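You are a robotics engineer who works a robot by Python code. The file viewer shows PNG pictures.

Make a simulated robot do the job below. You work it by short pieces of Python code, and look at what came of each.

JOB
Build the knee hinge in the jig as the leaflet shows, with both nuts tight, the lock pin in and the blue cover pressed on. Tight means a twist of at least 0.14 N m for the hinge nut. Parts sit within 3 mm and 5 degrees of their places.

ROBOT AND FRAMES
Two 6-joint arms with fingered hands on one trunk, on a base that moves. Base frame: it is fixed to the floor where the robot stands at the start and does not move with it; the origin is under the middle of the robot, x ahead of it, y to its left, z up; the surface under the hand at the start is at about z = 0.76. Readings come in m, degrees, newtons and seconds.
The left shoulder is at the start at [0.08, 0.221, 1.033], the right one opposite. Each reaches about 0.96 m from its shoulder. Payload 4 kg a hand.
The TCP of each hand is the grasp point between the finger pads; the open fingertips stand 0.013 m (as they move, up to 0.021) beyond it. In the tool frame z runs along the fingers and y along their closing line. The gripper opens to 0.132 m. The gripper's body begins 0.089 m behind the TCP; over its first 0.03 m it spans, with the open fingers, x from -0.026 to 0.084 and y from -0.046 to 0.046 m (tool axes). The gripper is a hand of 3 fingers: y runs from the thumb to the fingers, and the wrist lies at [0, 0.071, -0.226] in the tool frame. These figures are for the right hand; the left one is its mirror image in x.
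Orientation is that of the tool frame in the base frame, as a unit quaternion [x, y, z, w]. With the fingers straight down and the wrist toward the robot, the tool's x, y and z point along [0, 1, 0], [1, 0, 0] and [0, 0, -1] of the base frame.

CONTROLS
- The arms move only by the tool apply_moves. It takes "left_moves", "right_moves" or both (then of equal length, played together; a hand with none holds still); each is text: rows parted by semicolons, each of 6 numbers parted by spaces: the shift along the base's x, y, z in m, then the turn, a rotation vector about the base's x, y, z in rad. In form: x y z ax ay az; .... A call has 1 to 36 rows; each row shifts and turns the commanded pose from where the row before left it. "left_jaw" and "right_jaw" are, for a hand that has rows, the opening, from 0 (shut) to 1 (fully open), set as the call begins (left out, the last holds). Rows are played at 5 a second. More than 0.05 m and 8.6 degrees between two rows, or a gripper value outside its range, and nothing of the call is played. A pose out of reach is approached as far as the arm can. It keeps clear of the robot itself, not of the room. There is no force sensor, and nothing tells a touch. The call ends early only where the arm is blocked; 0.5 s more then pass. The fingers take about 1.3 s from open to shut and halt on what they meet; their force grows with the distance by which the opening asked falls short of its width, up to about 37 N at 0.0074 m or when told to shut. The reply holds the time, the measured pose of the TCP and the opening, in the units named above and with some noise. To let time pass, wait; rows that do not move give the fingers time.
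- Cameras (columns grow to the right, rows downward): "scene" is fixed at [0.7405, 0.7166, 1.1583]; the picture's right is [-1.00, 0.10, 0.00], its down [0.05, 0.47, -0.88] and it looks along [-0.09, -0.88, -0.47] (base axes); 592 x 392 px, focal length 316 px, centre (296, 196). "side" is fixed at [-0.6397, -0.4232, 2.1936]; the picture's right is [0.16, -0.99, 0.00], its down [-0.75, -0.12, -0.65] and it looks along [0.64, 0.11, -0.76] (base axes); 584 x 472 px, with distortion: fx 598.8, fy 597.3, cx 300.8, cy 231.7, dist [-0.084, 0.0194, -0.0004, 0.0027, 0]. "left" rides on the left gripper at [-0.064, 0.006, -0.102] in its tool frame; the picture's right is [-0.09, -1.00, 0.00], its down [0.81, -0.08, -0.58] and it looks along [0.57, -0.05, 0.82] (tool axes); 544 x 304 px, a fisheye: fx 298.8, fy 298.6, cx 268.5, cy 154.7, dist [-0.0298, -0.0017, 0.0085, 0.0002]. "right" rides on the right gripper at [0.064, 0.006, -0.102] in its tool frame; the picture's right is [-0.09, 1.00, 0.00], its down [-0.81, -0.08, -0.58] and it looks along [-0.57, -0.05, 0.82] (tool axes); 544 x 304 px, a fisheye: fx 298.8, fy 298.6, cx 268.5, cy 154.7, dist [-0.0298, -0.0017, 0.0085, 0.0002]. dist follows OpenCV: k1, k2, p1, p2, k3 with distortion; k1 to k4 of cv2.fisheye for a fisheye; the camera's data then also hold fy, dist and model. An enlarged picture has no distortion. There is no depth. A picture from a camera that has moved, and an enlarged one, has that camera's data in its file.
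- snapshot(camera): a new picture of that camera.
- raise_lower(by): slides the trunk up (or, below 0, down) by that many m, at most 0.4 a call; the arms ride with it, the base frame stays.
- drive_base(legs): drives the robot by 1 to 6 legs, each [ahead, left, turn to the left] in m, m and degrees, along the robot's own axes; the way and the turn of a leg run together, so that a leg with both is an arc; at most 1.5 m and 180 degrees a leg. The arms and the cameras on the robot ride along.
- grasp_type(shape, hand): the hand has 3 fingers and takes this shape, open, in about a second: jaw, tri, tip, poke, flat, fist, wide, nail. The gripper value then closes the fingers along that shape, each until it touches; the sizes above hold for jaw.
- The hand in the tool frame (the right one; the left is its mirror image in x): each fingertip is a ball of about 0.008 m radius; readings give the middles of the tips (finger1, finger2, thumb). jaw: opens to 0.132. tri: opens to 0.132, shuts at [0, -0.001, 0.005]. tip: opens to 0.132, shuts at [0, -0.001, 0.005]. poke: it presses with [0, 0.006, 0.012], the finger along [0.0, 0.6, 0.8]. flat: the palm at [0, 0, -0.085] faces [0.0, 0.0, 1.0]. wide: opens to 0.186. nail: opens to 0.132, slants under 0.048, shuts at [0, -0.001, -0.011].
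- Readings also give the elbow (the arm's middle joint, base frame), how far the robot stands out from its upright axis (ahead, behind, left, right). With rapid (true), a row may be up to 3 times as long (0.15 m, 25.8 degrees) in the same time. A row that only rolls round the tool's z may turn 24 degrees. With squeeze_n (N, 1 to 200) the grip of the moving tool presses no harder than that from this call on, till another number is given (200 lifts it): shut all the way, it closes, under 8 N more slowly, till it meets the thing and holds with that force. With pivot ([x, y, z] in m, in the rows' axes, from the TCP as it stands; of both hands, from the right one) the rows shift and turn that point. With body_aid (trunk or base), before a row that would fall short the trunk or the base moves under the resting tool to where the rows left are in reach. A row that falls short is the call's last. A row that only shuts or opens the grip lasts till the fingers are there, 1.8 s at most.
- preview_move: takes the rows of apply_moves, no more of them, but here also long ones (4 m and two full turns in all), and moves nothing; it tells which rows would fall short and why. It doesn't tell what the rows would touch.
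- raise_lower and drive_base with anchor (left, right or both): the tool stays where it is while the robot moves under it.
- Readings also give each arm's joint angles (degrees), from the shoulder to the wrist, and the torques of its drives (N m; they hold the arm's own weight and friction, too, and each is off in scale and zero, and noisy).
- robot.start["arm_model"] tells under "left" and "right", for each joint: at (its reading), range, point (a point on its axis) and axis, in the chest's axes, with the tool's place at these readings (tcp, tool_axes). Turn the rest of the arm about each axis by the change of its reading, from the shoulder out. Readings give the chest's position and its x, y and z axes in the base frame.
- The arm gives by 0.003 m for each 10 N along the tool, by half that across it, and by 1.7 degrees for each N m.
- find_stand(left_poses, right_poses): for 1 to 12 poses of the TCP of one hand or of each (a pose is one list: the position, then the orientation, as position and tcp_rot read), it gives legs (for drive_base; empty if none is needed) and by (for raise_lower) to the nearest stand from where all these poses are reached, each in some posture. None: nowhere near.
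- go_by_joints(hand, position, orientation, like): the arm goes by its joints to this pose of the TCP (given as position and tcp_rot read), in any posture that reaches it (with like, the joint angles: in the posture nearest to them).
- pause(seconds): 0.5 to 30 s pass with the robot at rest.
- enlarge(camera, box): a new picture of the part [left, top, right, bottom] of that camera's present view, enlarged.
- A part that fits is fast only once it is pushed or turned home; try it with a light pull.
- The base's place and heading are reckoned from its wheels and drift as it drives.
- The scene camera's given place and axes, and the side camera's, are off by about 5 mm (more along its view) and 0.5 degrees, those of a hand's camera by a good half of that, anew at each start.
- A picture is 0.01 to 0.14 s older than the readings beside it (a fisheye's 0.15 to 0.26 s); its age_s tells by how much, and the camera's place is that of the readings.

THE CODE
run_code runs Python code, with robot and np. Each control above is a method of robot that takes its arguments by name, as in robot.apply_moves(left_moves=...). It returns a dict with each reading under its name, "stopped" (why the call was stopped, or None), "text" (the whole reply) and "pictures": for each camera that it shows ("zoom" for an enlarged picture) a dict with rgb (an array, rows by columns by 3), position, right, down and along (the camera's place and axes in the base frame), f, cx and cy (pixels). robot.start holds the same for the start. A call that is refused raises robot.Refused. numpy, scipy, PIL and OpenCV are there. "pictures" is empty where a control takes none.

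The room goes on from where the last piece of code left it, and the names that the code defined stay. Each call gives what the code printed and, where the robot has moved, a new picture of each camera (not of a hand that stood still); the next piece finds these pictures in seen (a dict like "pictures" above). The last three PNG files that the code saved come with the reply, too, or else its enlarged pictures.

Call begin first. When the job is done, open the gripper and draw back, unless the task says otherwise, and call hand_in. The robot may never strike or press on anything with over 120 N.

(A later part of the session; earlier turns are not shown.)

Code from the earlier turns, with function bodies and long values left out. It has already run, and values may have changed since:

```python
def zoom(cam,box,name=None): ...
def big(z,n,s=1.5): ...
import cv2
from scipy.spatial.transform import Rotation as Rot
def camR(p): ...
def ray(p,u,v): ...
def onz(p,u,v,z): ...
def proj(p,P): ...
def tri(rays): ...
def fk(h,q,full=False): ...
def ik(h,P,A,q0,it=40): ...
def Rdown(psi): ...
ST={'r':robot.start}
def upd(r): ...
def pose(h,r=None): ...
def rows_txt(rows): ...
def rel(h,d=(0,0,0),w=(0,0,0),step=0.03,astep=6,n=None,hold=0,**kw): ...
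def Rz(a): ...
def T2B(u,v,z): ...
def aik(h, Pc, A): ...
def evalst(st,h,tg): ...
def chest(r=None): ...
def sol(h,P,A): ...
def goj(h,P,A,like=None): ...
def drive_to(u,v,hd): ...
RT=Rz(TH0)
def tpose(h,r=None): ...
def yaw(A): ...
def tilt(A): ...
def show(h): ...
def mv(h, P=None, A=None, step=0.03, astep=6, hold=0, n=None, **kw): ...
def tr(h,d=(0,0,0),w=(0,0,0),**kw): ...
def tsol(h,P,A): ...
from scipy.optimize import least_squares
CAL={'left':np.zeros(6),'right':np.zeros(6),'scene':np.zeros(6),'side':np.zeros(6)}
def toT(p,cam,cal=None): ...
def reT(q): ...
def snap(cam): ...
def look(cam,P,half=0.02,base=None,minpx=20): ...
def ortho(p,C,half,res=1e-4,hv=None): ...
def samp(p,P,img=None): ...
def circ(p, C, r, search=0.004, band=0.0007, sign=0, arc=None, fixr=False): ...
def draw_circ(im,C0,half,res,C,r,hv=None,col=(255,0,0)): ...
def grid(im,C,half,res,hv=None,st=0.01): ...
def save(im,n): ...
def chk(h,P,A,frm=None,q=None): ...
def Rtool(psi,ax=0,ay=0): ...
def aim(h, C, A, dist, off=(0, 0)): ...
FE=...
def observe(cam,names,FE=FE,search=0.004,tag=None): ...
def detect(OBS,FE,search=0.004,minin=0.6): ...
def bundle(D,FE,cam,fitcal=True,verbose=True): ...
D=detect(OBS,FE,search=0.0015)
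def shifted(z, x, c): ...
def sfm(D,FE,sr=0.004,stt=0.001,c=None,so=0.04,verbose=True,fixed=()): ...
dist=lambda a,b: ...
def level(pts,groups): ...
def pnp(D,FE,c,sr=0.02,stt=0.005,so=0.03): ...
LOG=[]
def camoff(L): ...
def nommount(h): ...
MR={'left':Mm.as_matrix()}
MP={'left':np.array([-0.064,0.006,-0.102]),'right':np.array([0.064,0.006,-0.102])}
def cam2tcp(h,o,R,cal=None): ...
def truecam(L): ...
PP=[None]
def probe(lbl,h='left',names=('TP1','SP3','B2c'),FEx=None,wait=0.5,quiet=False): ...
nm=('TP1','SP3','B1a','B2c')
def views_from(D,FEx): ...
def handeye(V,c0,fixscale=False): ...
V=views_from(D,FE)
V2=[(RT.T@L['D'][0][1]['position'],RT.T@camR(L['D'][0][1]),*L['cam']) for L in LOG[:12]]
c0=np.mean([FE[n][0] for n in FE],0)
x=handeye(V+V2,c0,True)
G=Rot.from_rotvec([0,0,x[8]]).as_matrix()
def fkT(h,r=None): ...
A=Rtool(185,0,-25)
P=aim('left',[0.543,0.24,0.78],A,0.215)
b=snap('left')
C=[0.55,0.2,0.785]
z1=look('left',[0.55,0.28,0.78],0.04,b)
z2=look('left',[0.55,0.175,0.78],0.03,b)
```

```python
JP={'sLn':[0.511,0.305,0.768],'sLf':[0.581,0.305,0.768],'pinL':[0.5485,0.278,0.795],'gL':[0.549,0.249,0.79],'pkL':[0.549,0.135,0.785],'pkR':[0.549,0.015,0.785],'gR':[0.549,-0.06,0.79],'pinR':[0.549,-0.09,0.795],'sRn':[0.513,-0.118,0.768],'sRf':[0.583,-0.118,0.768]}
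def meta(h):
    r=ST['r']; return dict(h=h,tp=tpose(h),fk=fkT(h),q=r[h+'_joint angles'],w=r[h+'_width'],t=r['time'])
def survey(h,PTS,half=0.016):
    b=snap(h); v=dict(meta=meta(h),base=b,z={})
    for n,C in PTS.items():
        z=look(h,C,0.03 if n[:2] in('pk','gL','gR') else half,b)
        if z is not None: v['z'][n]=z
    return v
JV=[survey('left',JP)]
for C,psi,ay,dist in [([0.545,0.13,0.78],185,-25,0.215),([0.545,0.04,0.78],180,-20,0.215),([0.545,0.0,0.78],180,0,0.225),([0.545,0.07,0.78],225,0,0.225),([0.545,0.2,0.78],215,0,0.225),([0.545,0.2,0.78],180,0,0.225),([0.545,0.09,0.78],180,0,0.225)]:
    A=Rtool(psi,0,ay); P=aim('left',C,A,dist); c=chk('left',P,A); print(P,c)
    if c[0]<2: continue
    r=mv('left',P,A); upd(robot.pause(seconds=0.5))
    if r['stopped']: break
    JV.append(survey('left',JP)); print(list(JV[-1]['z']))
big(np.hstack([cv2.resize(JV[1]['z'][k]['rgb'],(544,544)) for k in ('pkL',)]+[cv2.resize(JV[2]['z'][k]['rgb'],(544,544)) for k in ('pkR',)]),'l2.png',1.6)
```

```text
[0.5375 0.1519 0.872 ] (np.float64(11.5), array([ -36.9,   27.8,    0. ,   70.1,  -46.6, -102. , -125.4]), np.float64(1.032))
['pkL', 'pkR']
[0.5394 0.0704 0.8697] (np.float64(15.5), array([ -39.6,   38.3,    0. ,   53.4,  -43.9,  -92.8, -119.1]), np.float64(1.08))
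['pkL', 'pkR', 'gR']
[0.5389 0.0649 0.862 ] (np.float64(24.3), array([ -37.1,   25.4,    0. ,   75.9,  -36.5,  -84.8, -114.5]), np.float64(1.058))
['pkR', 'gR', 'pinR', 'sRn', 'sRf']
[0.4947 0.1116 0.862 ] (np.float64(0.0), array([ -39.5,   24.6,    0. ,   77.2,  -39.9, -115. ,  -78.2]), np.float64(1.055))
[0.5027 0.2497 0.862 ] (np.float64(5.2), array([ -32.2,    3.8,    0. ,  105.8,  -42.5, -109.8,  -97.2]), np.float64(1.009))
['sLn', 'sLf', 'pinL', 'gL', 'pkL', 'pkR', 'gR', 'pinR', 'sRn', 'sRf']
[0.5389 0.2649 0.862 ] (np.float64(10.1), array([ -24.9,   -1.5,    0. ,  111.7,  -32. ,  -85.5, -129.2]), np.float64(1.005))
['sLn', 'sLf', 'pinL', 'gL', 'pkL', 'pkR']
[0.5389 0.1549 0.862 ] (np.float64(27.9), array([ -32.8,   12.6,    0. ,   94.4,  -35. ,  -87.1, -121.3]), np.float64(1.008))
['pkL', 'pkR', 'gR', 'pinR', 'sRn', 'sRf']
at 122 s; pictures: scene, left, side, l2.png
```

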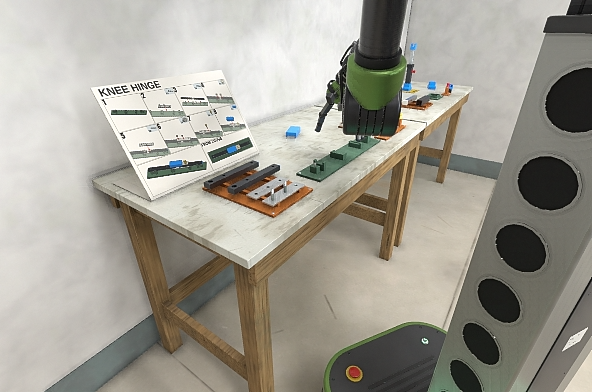

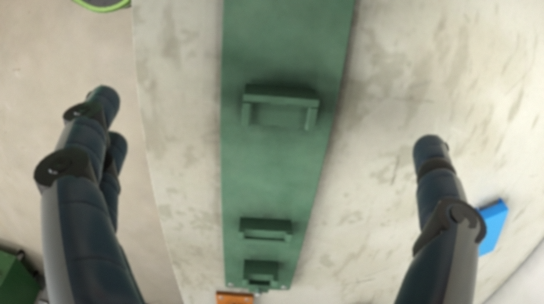

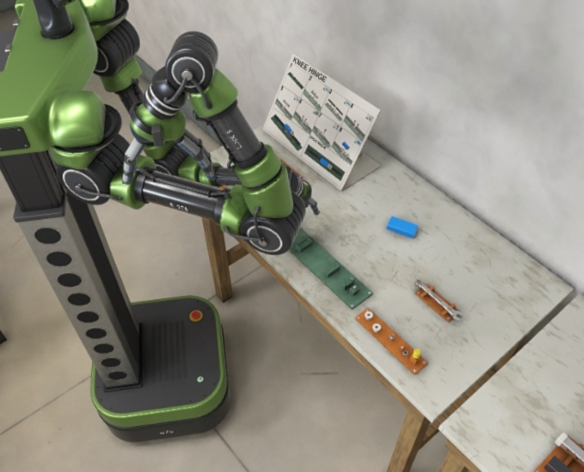

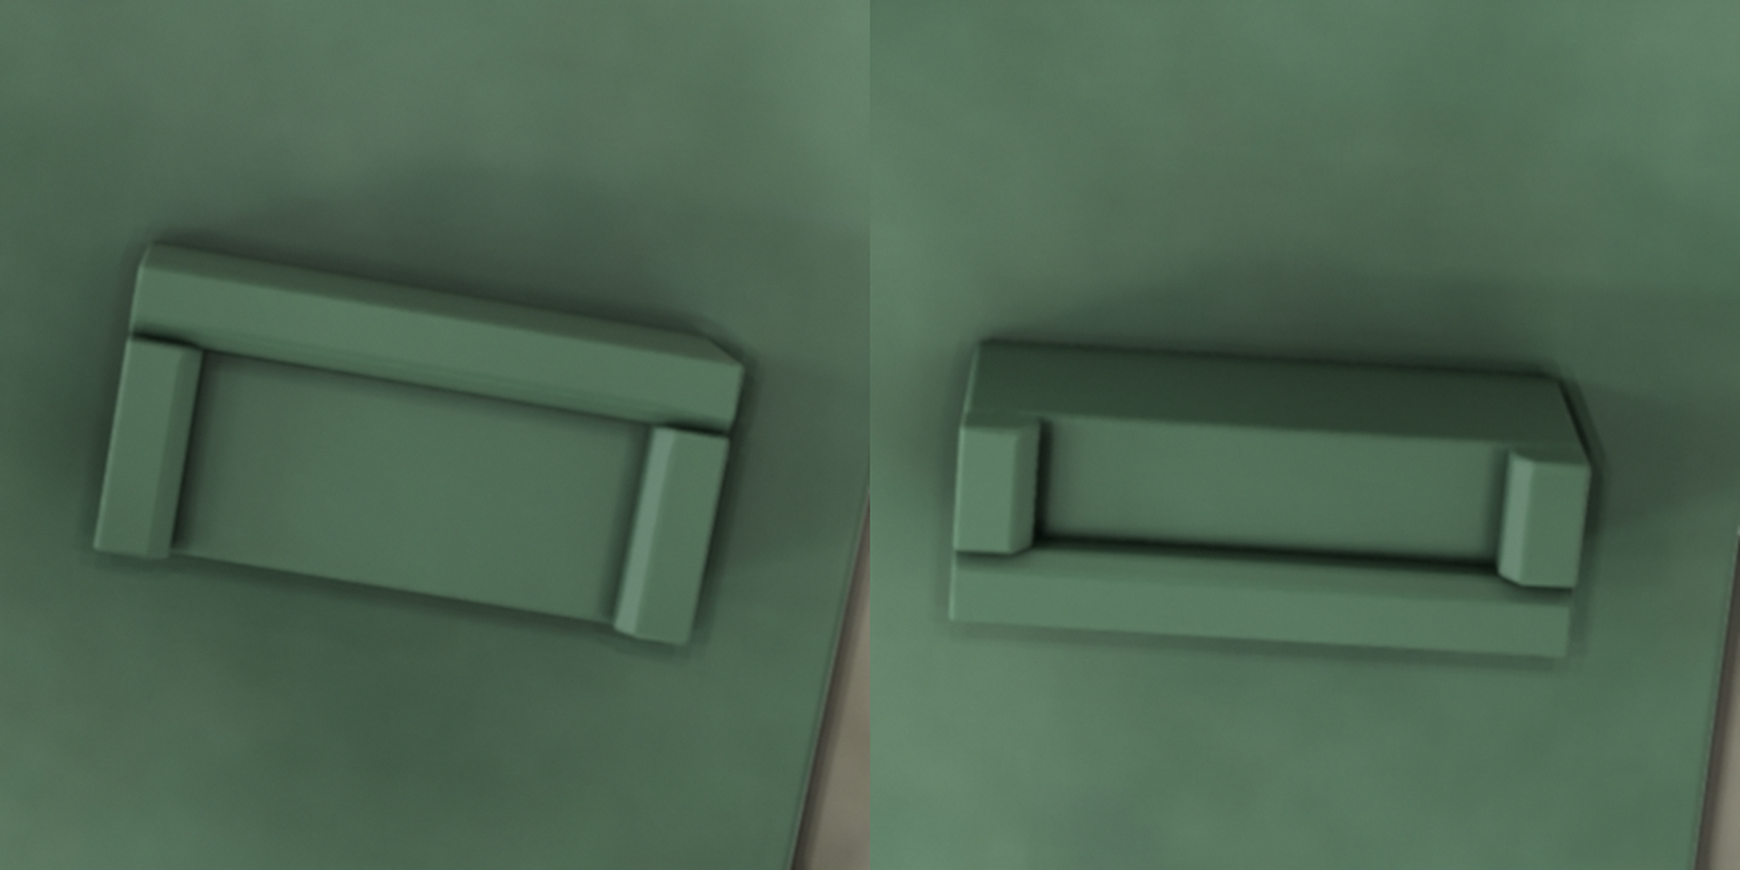

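```python
for v in JV:
    m=v['meta']; Pc,Ac=cam2tcp('left',v['base']['position'],camR(v['base']))
    print(((m['fk'][0]-m['tp'][0])*1e3).round(2),((m['fk'][0]-Pc)*1e3).round(2),np.degrees(Rot.from_matrix(m['fk'][1]@Ac.T).as_rotvec()).round(2))
print(np.mean([fkT('left',L['r'])[0]-tpose('left',L['r'])[0] for L in LOG],0)*1e3,np.std([fkT('left',L['r'])[0]-tpose('left',L['r'])[0] for L in LOG],0)*1e3)
def enh(im):
    g=im.astype(np.float32); lo,hi=np.percentile(g[g.sum(-1)>0],[1,99.5]); return np.clip((g-lo)/(hi-lo)*255,0,255).astype(np.uint8)
def panel(zs,C,half,hv,res=1e-4,st=0.005): return np.hstack([grid(enh(ortho(z,C,half,res,hv)),C,half,res,hv,st) for z in zs])
save(panel([JV[i]['z']['pkL'] for i in (1,6,5,4)],[0.549,0.138,0.79],0.032,0.022),'l1.png')
save(panel([JV[i]['z']['pkR'] for i in (2,3,6,1)],[0.549,0.015,0.79],0.032,0.022),'l2.png')
for k,ii in (('pkL',(1,6,5,4)),('pkR',(2,3,6,1))): print([JV[i]['z'][k]['position'].round(4) for i in ii])
```

```text
[-1.63 -1.71  2.01] [-3.19 -0.25  1.46] [-0.14 -0.15 -0.04]
[-0.63  1.85  0.63] [-1.68  1.37  2.24] [-0.24 -0.18 -0.06]
[-0.62  2.41  2.46] [-0.5   1.48  2.52] [-0.08 -0.23 -0.1 ]
[-1.85  1.55  2.8 ] [-1.49  1.17  1.71] [-0.09 -0.18 -0.08]
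[-0.36  2.89  2.15] [-1.66  1.95  1.77] [-0.04 -0.2  -0.09]
[-1.11  1.33  1.98] [-1.29  1.32  1.94] [-0.16 -0.24 -0.19]
[-0.75  1.68  1.69] [-1.38  1.13  1.69] [-0.18 -0.21 -0.06]
[-0.8107 -0.0222  0.8043] [0.7322 0.7697 0.6014]
[array([0.5285, 0.1677, 0.9922]), array([0.5322, 0.223 , 0.9642]), array([0.5306, 0.3322, 0.9645]), array([0.4595, 0.3024, 0.9656])]
[array([0.5313, 0.0958, 0.9874]), array([0.5298, 0.1342, 0.9657]), array([0.5322, 0.223 , 0.9642]), array([0.5285, 0.1677, 0.9922])]
at 122 s; pictures: l1.png, l2.png
```

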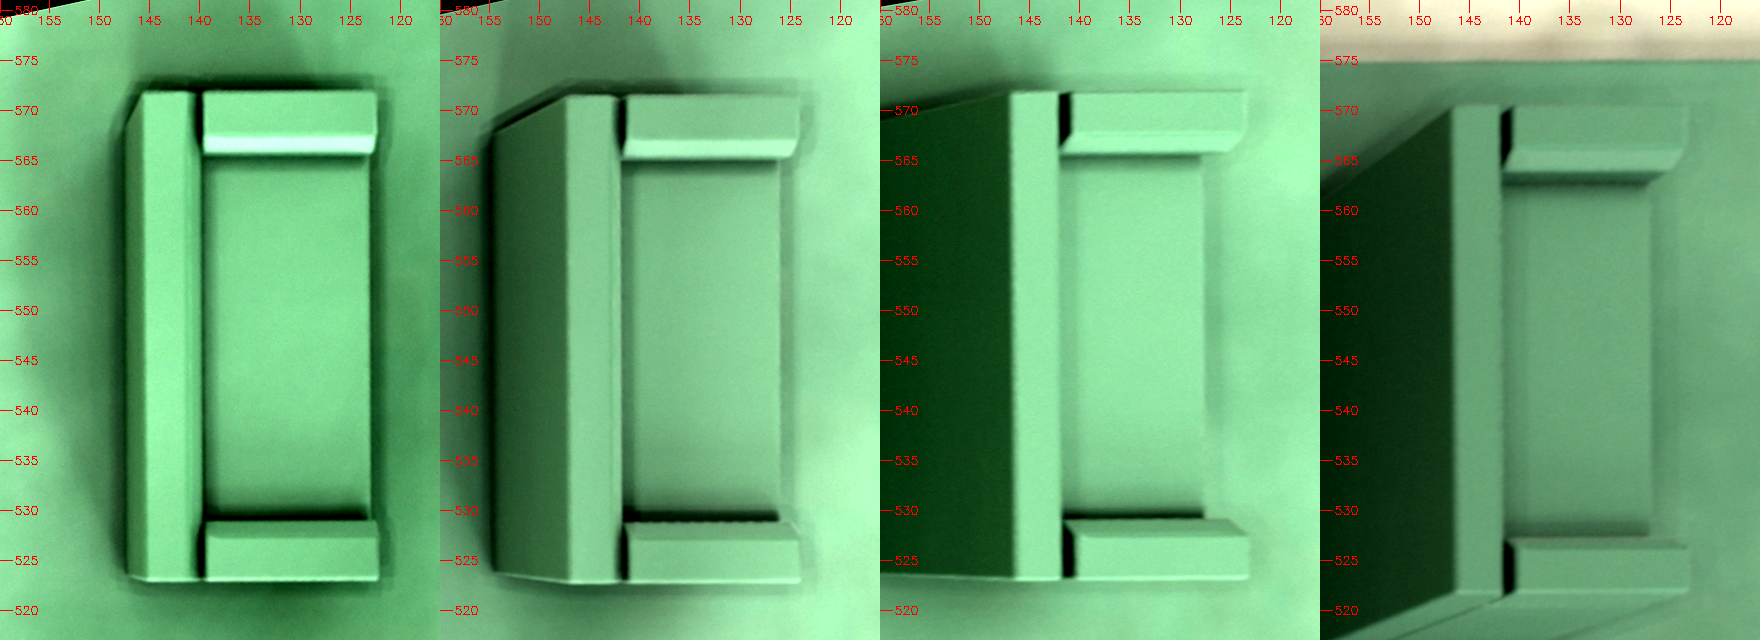

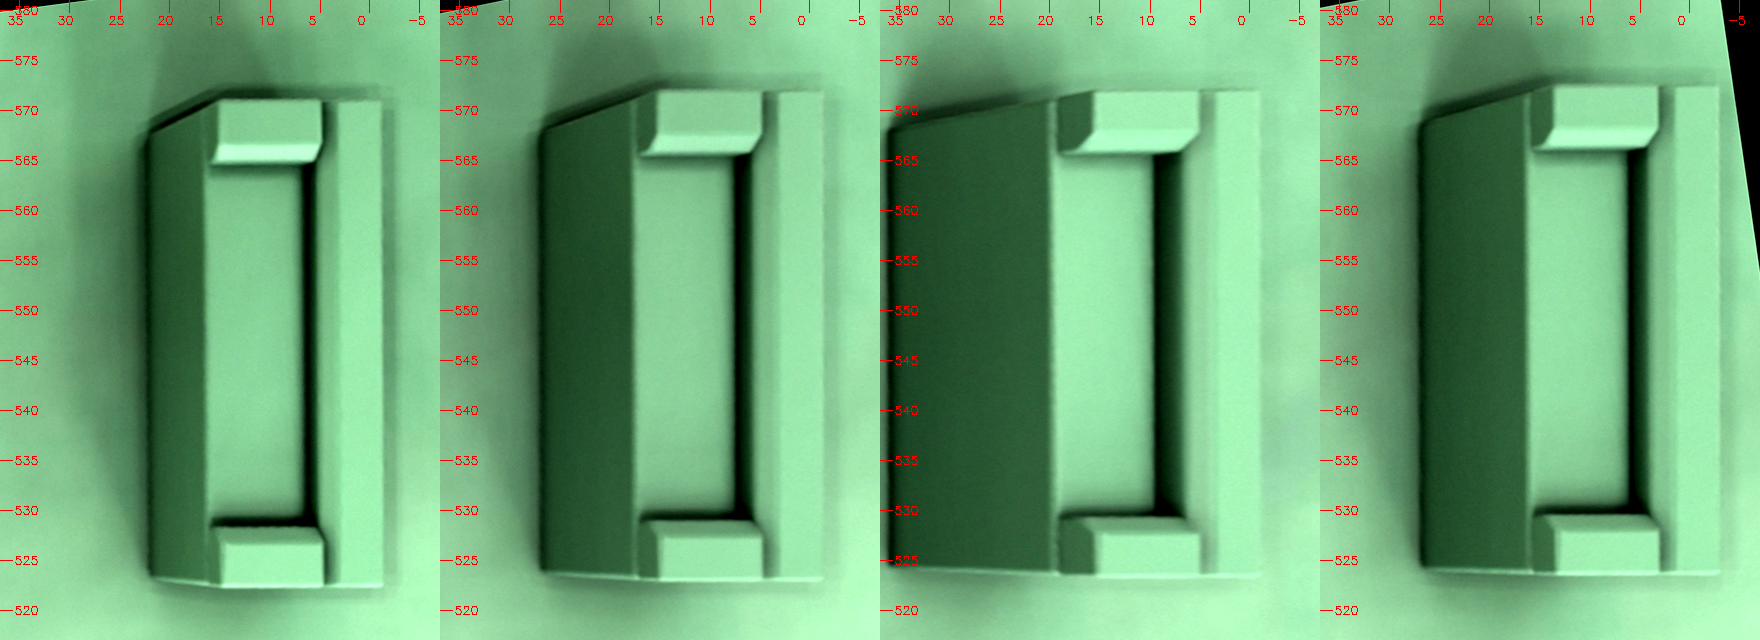

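```python
mv('left',[0.53,0.40,0.88],Rdown(180))
def grip(h,w,rows=2,**kw):
    r=rel(h,n=1,hold=rows-1,jaw=float(np.clip(w/0.132,0,1)),**kw); return r
ims=[]
for w in (0.06,0.04,0.024,0.013):
    r=grip('left',w); r=upd(robot.pause(seconds=0.5)); print(w,r['left_width'],r['left_fingertips'])
    if w in(0.04,0.013):
        P,A=tpose('left'); ims.append(look('scene',P+[0,0,0.04],0.05)['rgb']); ims.append(snap('left')['rgb'])
big(np.hstack(ims[::2]),'l1.png',1.4); big(np.hstack(ims[1::2]),'l2.png',1.4)
```

```text
0.06 0.0599 [[-0.0122, 0.0373, 0.0048], [0.0121, 0.0383, 0.0054], [0.0001, -0.0388, 0.0047]]
0.04 0.0409 [[-0.0123, 0.0281, 0.0052], [0.0124, 0.0279, 0.0054], [0.0, -0.0289, 0.0034]]
0.024 0.0233 [[-0.0121, 0.0199, 0.0051], [0.012, 0.0203, 0.0054], [-0.0001, -0.0213, 0.0037]]
0.013 0.0125 [[-0.0127, 0.0144, 0.0049], [0.0122, 0.0138, 0.0051], [0.0005, -0.0163, 0.0041]]
at 132 s; pictures: scene, left, side, l1.png, l2.png
```

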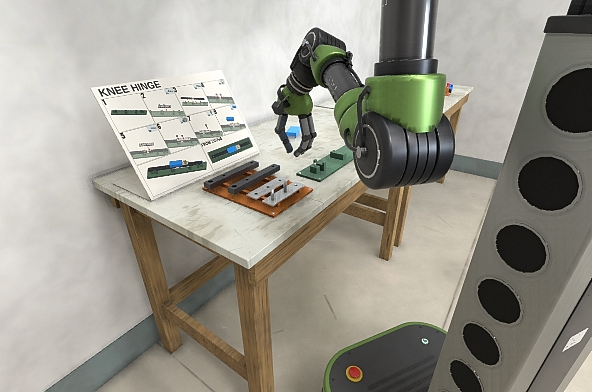

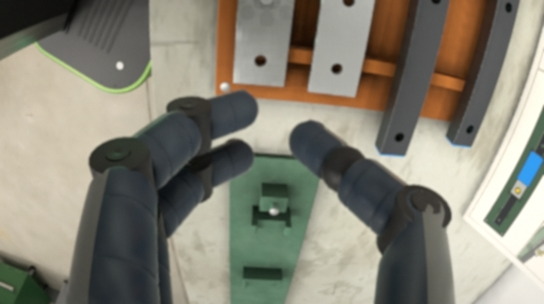

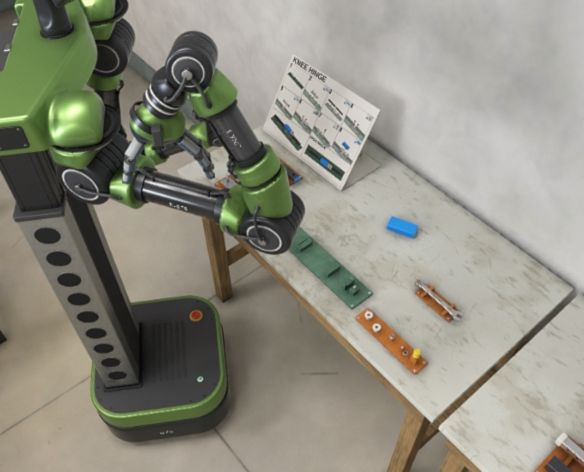

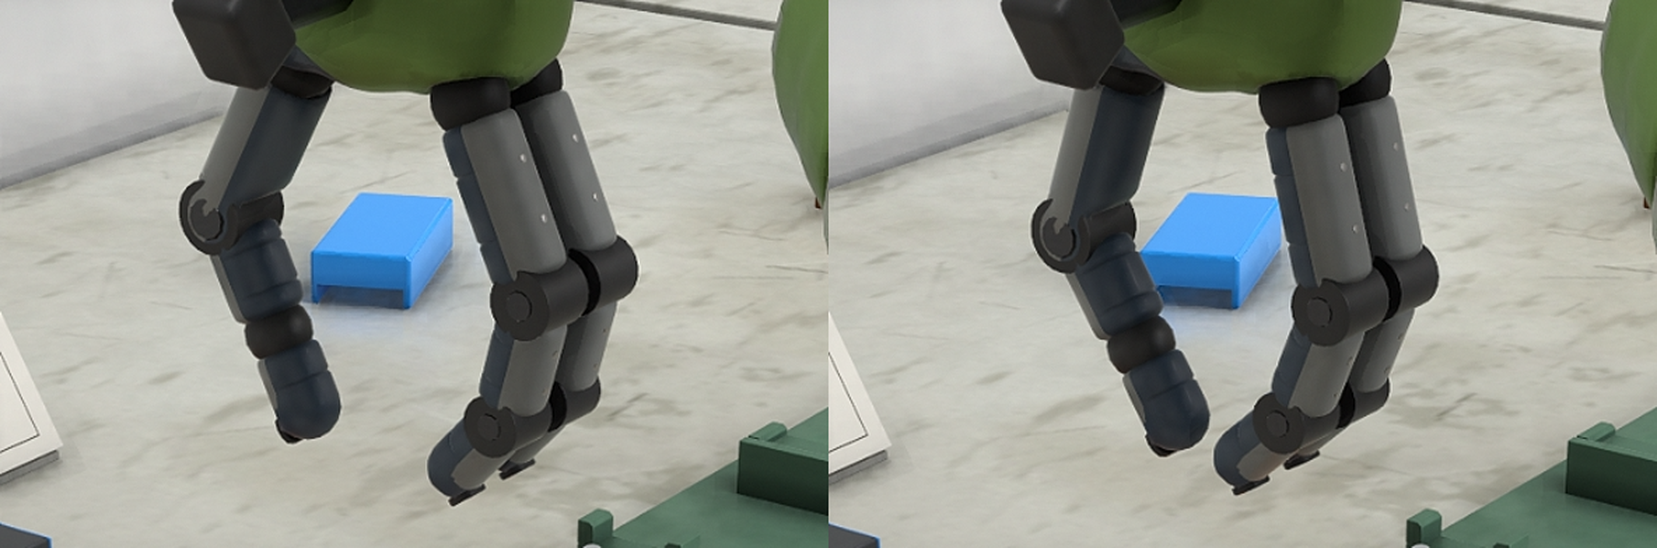

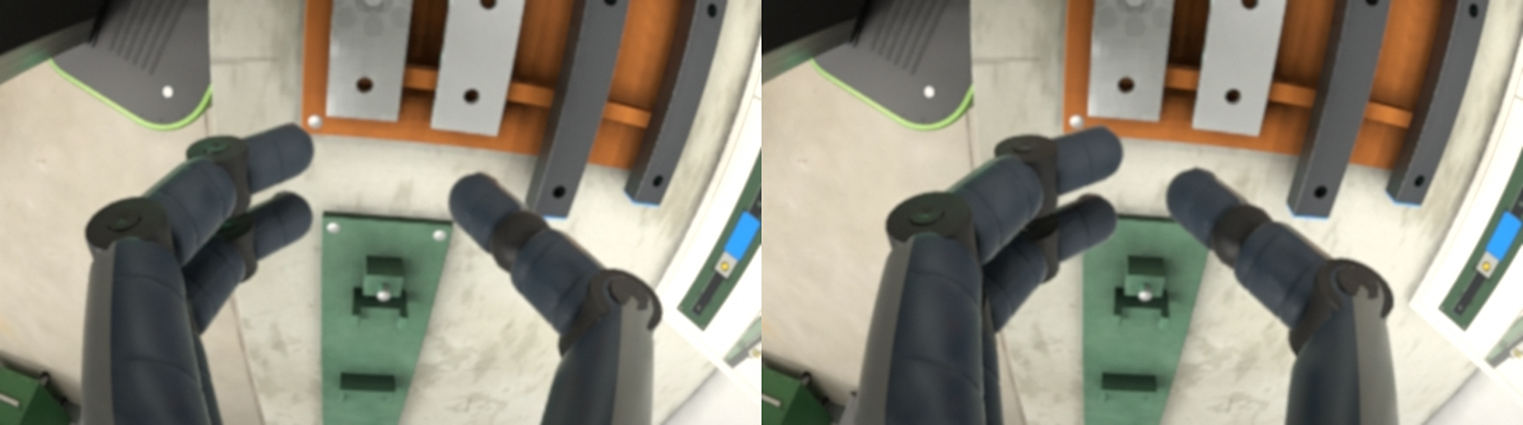

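```python
grip('left',0.07)
A=Rtool(185,0,-25); P=aim('left',[0.535,0.452,0.78],A,0.215); print(P,chk('left',P,A))
mv('left',P,A); upd(robot.pause(seconds=0.5))
def locate(h,names,FEx,sr=0.0009,stt=0.001,search=0.003,verbose=True,base=None):
    # shift of this view that makes the known features fit
    b=base or snap(h); ob=[]
    for n in names:
        z=look(h,FEx[n][0],0.012,b)
        if z is not None: ob.append((n,z,0))
    D=detect(ob,FEx,search=search); c=b['position']; x,e=pnp(D,FEx,c,sr=sr,stt=stt)
    if verbose: print('loc',[d[0] for d in D],'rot',np.degrees(x[:3]).round(2),'t',(x[3:]*1e3).round(2),'res',e.round(2))
    fix=lambda z:shifted(z,x,c)
    return b,fix
b,fix=locate('left',['TP1','TP2','TP3','SP3','B1a','B1b'],FE)
zs=[fix(look('left',[0.523,v,0.781],0.022,b)) for v in (0.5,0.452,0.403)]
SPV1=zs
save(np.hstack([grid(enh(ortho(z,[0.525,v,0.7811],0.04,1e-4,0.028)),[0.525,v,0.7811],0.04,1e-4,0.028,0.005) for z,v in zip(zs,(0.5,0.452,0.403))]),'l1.png')
print(zs[0]['position'])
z=zoom('scene',[240,172,306,216]); big(z,'l2.png',2)
```

```text
[0.5275 0.4739 0.872 ] (np.float64(18.6), array([ -12.7,  -14.7,    0. ,  122.5,  -44. ,  -92. , -149.1]), np.float64(1.007))
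loc ['TP1', 'TP2', 'TP3', 'SP3', 'B1a'] rot [ 0.02 -0.02 -0.07] t [-1.43 -0.41 -0.55] res [0.02 0.01 0.02 0.03 0.01]
[0.5181 0.4903 0.9922]
at 136 s; pictures: scene, left, side, l1.png, l2.png
```

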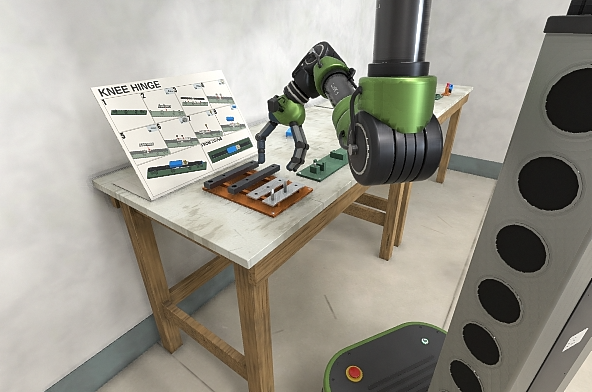

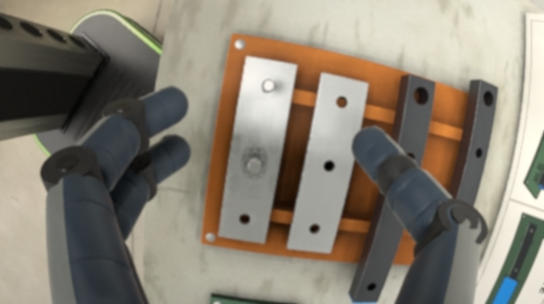

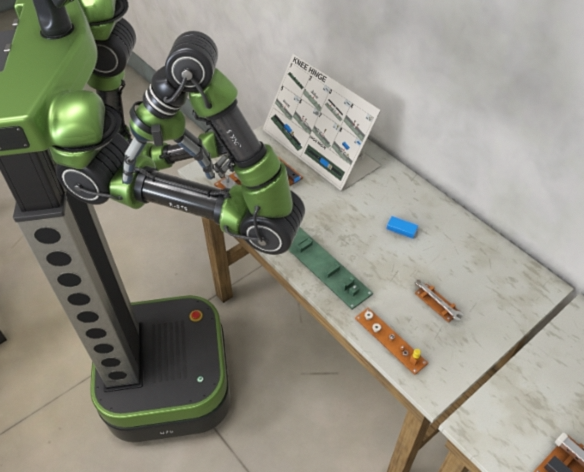

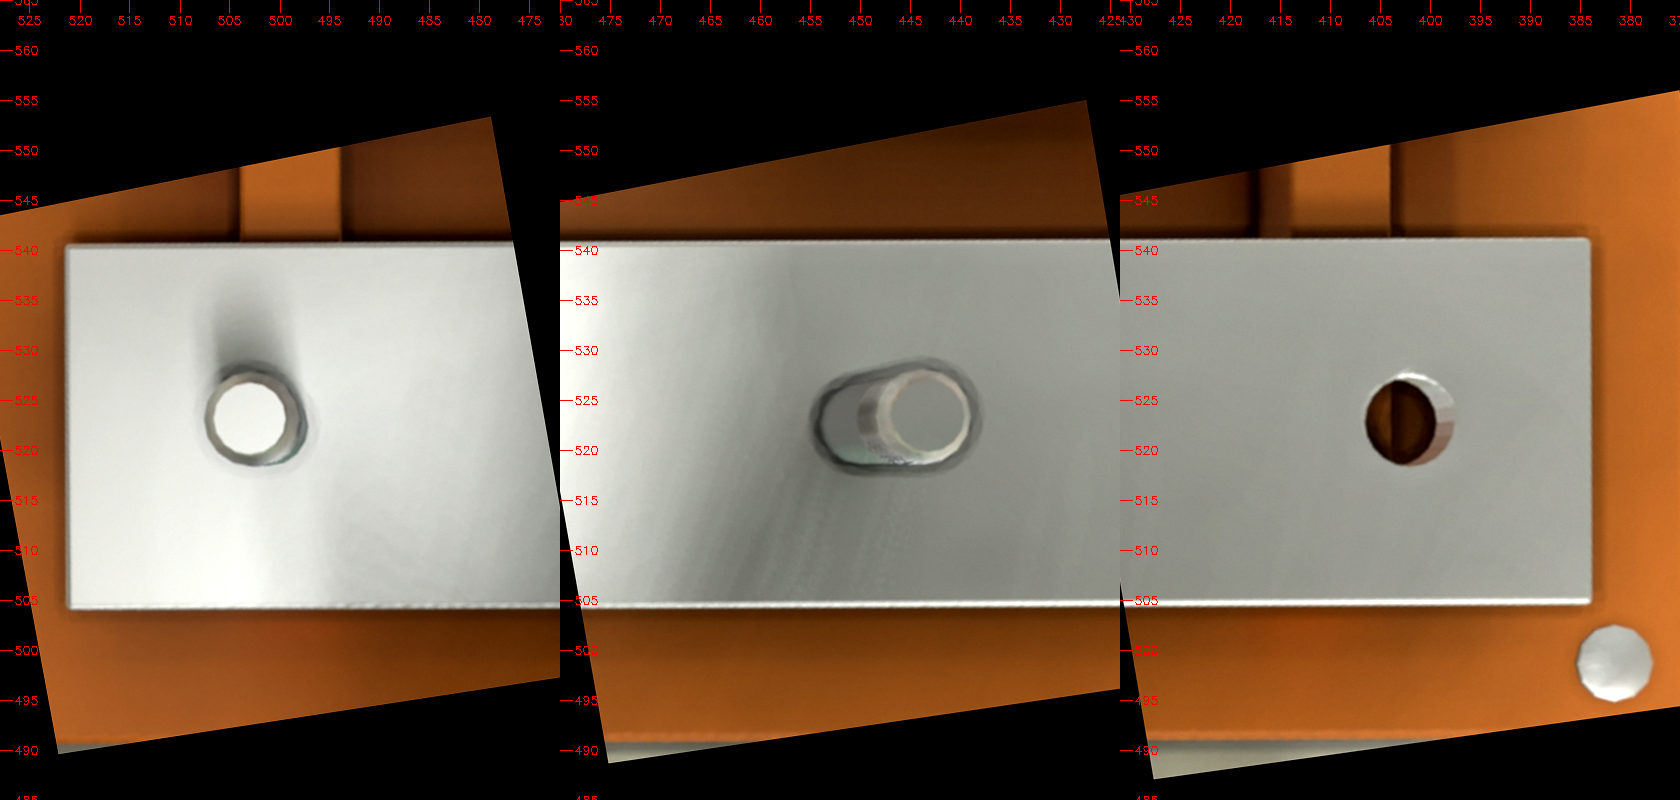

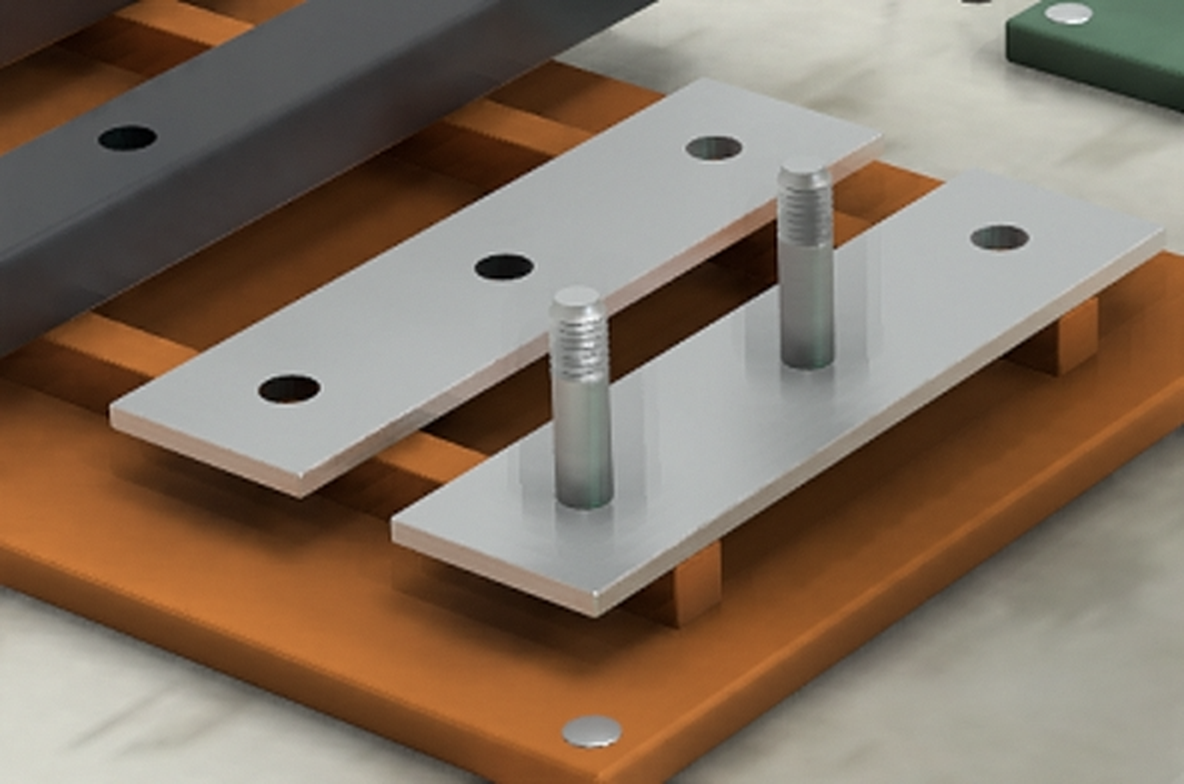

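```python
grip('left',0.132)
NV=[]
for P,psi,ay in [((0.56,0.50,0.85),185,0),((0.56,0.55,0.92),195,0),((0.62,0.54,0.96),195,10),((0.62,0.47,0.99),190,-15),((0.66,0.47,0.88),185,-15),((0.54,0.42,0.87),185,-25),((0.58,0.40,0.86),180,-32),((0.58,0.49,0.85),190,-5)]:
    A=Rtool(psi,0,ay); c=chk('left',P,A); print(P,c)
    if c[0]<2: continue
    r=mv('left',P,A); upd(robot.pause(seconds=0.5))
    if r['stopped']: break
    ob=observe('left',FE,tag=len(NV)+20); Dv=detect(ob,FE,search=0.004); NV.append((meta('left'),Dv)); print(len(Dv))
def avgpos(h,raw,m):
    # nominal camera place from both noisy readings
    Rn=RT.T@camR(raw); A=Rn@MR[h].T; return 0.5*(RT.T@raw['position']+m[0]+A@MP[h])
V=views_from(D,FE)
V3=[]
for m,Dv in NV:
    v=views_from(Dv,FE)
    if v: v=v[0]; V3+=[(avgpos('left',Dv[0][1]['raw'],m['tp']),)+v[1:]]*2
V2=[]
for L in LOG[:12]:
    Dv=[(n,toT(dict(raw,rgb=None),'left'),px,0,0) for n,raw,px in L['D']]; v=views_from(Dv,FE)[0]; V2.append((avgpos('left',L['D'][0][1],tpose('left',L['r'])),)+v[1:])
c0=np.mean([FE[n][0] for n in FE],0)
x=handeye(V+V2+V3,c0); save(np.zeros((8,8,3),np.uint8),'l1.png')
```

```text
(0.56, 0.5, 0.85) (np.float64(14.7), array([  13.4,  -21.4,    0. ,  127.5,  -15. ,  -69. , -157.3]), np.float64(1.01))
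9
(0.56, 0.55, 0.92) (np.float64(9.1), array([  22.5,  -18.9,    0. ,  137.9,  -14.7,  -81.7, -159.9]), np.float64(1.013))
10
(0.62, 0.54, 0.96) (np.float64(9.8), array([  29.6,   -8. ,    0. ,  135.6,   -2.8,  -86.7, -161.4]), np.float64(1.003))
10
(0.62, 0.47, 0.99) (np.float64(8.4), array([   1.7,    3.4,    0. ,  128.5,  -34.8, -102.3, -163.6]), np.float64(1.003))
10
(0.66, 0.47, 0.88) (np.float64(10.4), array([   5.1,   -0.3,    0. ,  112.3,  -30.1,  -81.7, -159. ]), np.float64(1.005))
8
(0.54, 0.42, 0.87) (np.float64(16.3), array([ -18.2,   -7.5,    0. ,  115.8,  -45.5,  -96. , -145.7]), np.float64(1.003))
9
(0.58, 0.4, 0.86) (np.float64(20.7), array([ -18.3,   -0.8,    0. ,  104.6,  -48.7,  -92.4, -150.5]), np.float64(1.004))
6
(0.58, 0.49, 0.85) (np.float64(22.3), array([   7.8,  -16. ,    0. ,  123.2,  -24.6,  -75.2, -149.7]), np.float64(1.004))
9
cal rot [ 0.1247 -0.0304  0.0191] t [-1.4401 -2.0402  1.236 ] +- [0.4244 0.3975 0.7654] 
 model rot [-0.0044  0.0144 -0.0573] t [-0.7006  0.0943  0.4388] +- [0.4509 0.3559 0.5271] scale -0.016816078578984855 +- 0.002123852104233852
norm. rms [1.02 1.01 1.03 0.64 0.63 0.62]
at 153 s; pictures: scene, left, side, l1.png
```

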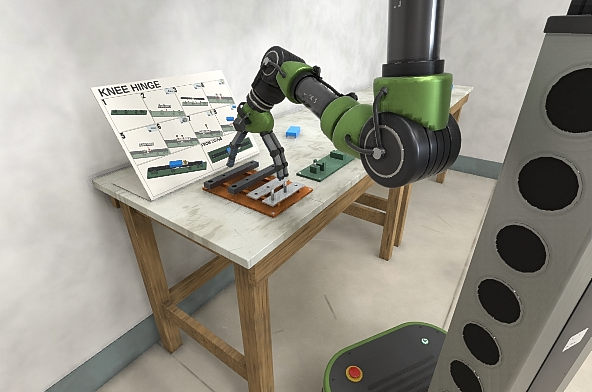

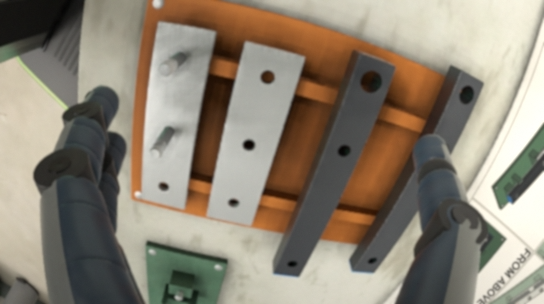

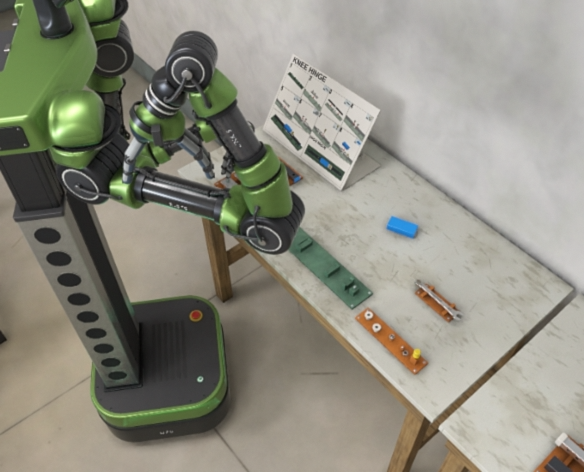

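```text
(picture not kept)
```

```python
CAL['left']=x[:6].copy(); G=Rot.from_rotvec([0,0,x[8]]).as_matrix(); sc=1+x[12]
for n in FE: FE[n]=(c0+sc*(G@(FE[n][0]-c0))+x[9:12],FE[n][1]*sc); print(n,FE[n][0]*1e3,round(FE[n][1]*2e3,2))
def better(z,m):
    # picture re-posed with present calibration and averaged with the TCP reading
    h=z['cam']; q=reT(z); q['position']=q['position']+avgpos(h,z['raw'],m['tp'])-RT.T@z['raw']['position']; return q
ims=[]
for k in ('sLn','sLf','pinL','pinR','sRn','sRf'):
    row=[enh(ortho(better(v['z'][k],v['meta']),np.array(JP[k])+[0,-0.002,0 if k[0]=='s' else 0.002],0.012,1e-4)) for v in JV if k in v['z']][:3]
    row+= [np.zeros_like(row[0])]*(3-len(row)); ims.append(np.vstack(row))
save(np.hstack(ims),'l1.png')
save(panel([better(JV[i]['z']['pkL'],JV[i]['meta']) for i in (1,6,5,4)],[0.549,0.138,0.7875],0.032,0.022),'l2.png')
save(panel([better(JV[i]['z']['pkR'],JV[i]['meta']) for i in (2,3,6,1)],[0.549,0.015,0.7875],0.032,0.022),'l3.png')
```

```text
TP1 [577.5733 500.7933 781.614 ] 8.58
TP2 [577.7367 453.6017 781.6815] 8.59
TP3 [577.9311 403.3758 781.6695] 8.65
SP3 [523.8078 403.0747 781.673 ] 8.74
B1a [634.7899 518.74   793.7286] 13.51
B1b [635.4961 471.5531 793.7206] 8.58
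B1c [637.1641 360.0504 793.6997] 8.61
B2a [706.1932 535.2595 793.7256] 13.49
B2b [706.3835 488.0604 793.7271] 8.54
B2c [706.8175 376.5342 793.7178] 8.54
at 153 s; pictures: l1.png, l2.png, l3.png
```

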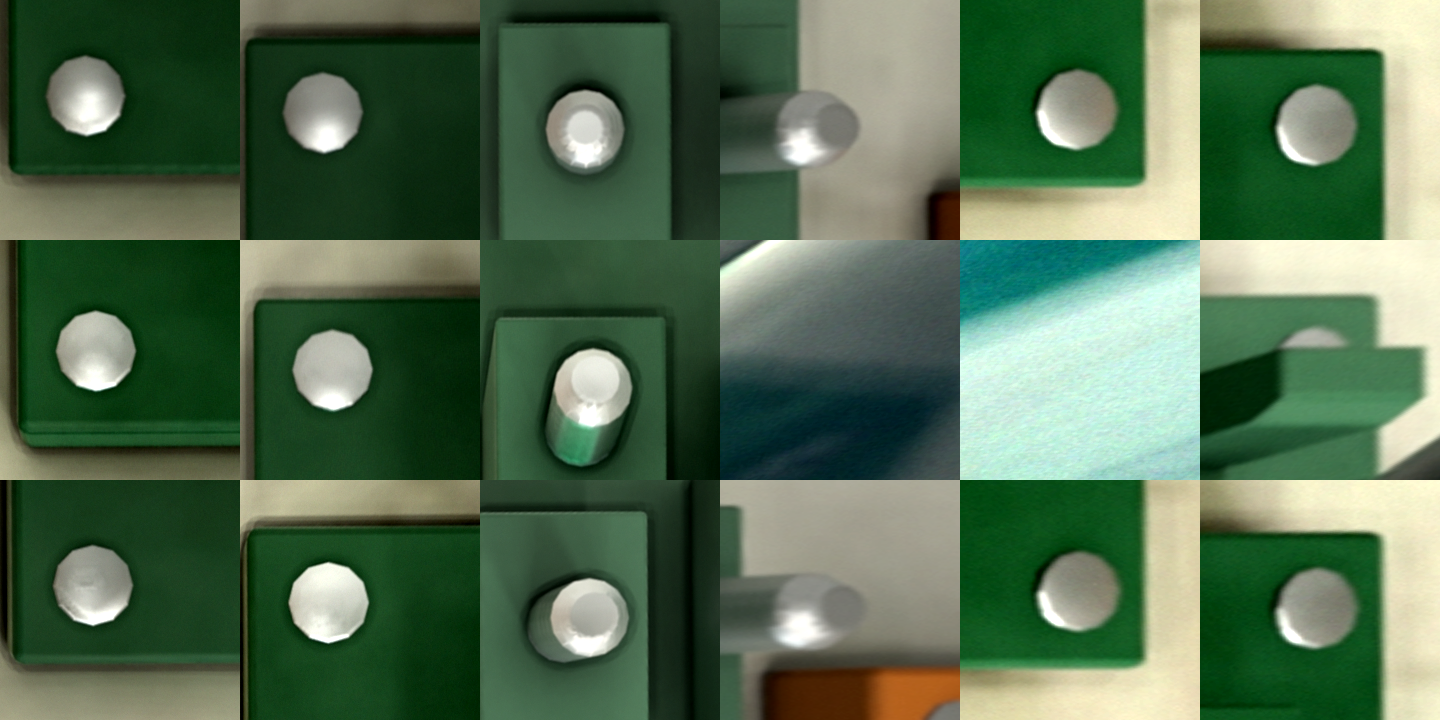

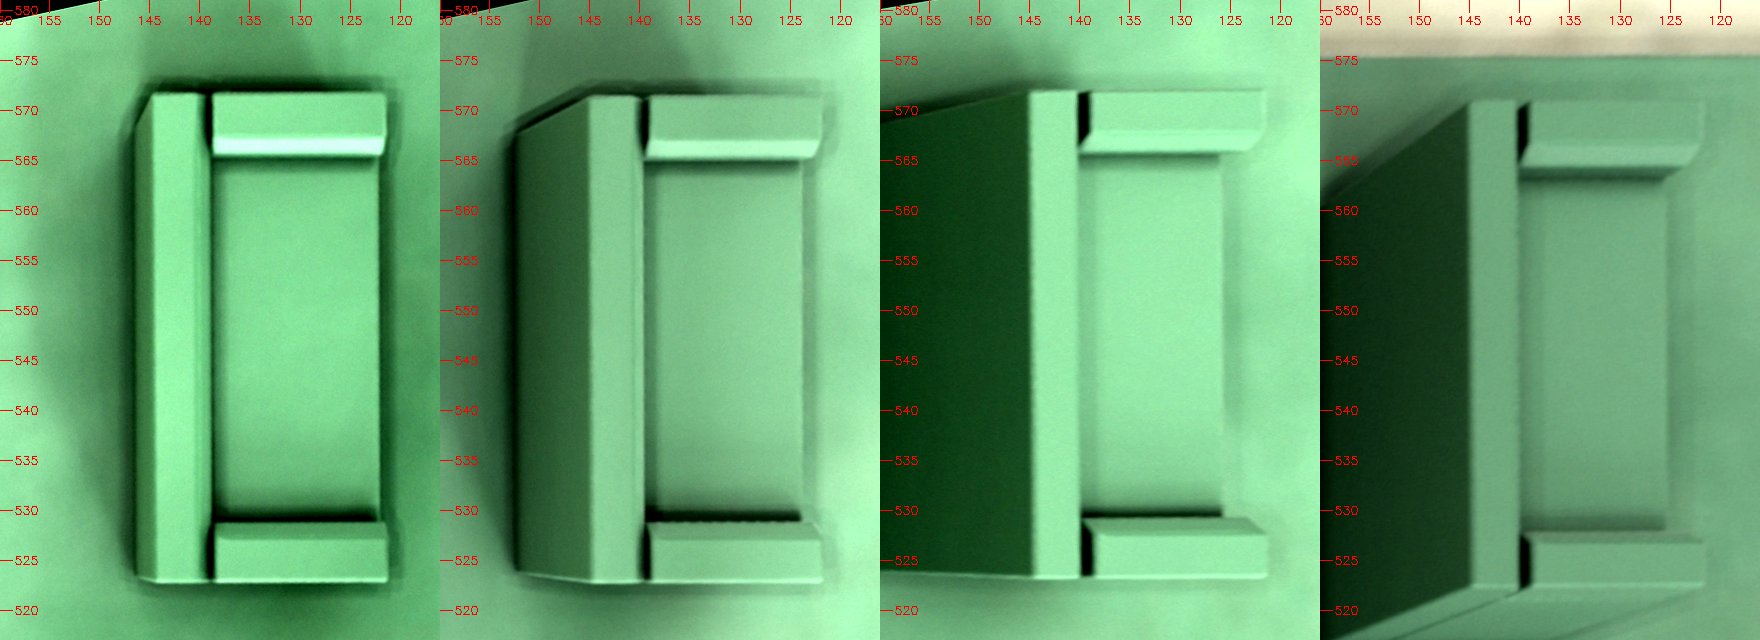

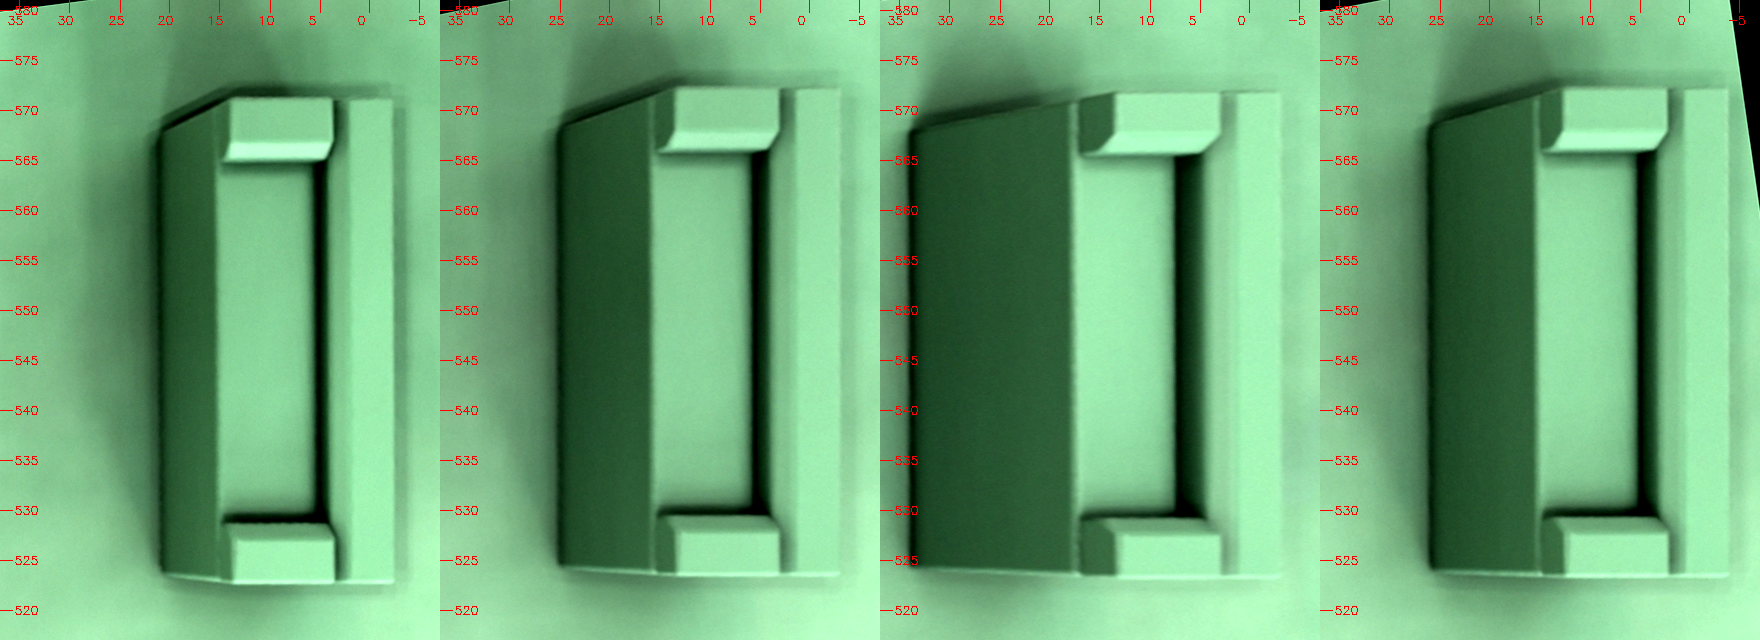

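```python
CMD={}
def reset(h): CMD[h]=list(tpose(h))
def blend(h,k=0.3,meas=None):
    P,A=meas or tpose(h); CMD[h][0]=CMD[h][0]+k*(P-CMD[h][0]); CMD[h][1]=Rot.from_rotvec(k*Rot.from_matrix(A@CMD[h][1].T).as_rotvec()).as_matrix()@CMD[h][1]
def go(h,P=None,A=None,d=None,k=0.25,check=True,**kw):
    P0,A0=CMD[h]; P=P0 if P is None else np.array(P,float); A=A0 if A is None else A
    if d is not None: P=P+np.array(d,float)
    if check and (np.linalg.norm(P-P0)>0.02 or Rot.from_matrix(A@A0.T).magnitude()>0.05):
        c=chk(h,P,A)
        if c[0]<1.5: raise RuntimeError(f'joint limit {c}')
    r=rel(h,RT@(P-P0),RT@Rot.from_matrix(A@A0.T).as_rotvec(),**kw); CMD[h]=[P.copy(),A.copy()]
    if r['stopped']: reset(h); raise RuntimeError('stopped: '+str(r['stopped']))
    if k: blend(h,k)
    return r
def wait(s=0.5): return upd(robot.pause(seconds=s))
def tips(h,pa=None):
    P,A=pa or tpose(h); return P+np.array(ST['r'][h+'_fingertips'])@A.T
def truepose(h,names,FEx,**kw):
    b,fix=locate(h,names,FEx,**kw); z=fix(b); return cam2tcp(h,z['position'],camR(z)),b,fix
def pr(pa,lbl=''): print(lbl,(pa[0]*1e3).round(2),'psi %.2f'%yaw(pa[1]),'tilt(u,v) deg',np.degrees(pa[1][:2,2]).round(2))
reset('left')
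go('left',[0.5228,0.4528,0.85],Rdown(180.15),k=0.5); grip('left',0.040)
go('left',[0.5228,0.4528,0.82],Rdown(180.15)); go('left',[0.5228,0.4528,0.80],Rdown(180.15)); wait()
pa,b,fix=truepose('left',['TP2','TP3','SP3','B1c','B1b'],FE); pr(pa,'true'); pr(tpose('left'),'read'); pr(CMD['left'],'cmd'); print(tips('left',pa)*1e3,ST['r']['left_width'])
big(zoom('scene',[235,165,315,218]),'l1.png',1.6); big(zoom('left',[170,60,400,260]),'l2.png',1.5)
```

```text
loc ['TP2', 'TP3', 'SP3', 'B1b'] rot [ 0.06 -0.04 -0.04] t [-0.68 -0.98  0.42] res [0.03 0.02 0.01 0.01]
true [523.83 452.14 799.37] psi 180.12 tilt(u,v) deg [-0.04 -0.05]
read [522.4 452.  800.2] psi 180.03 tilt(u,v) deg [ 0.1  -0.05]
cmd [522.77 452.59 800.05] psi 180.12 tilt(u,v) deg [ 0.03 -0.01]
[[495.601  464.477  794.7786]
 [495.7525 439.8768 794.2998]
 [553.5278 452.0998 795.545 ]] 0.0412
at 159 s; pictures: scene, left, side, l1.png, l2.png
```

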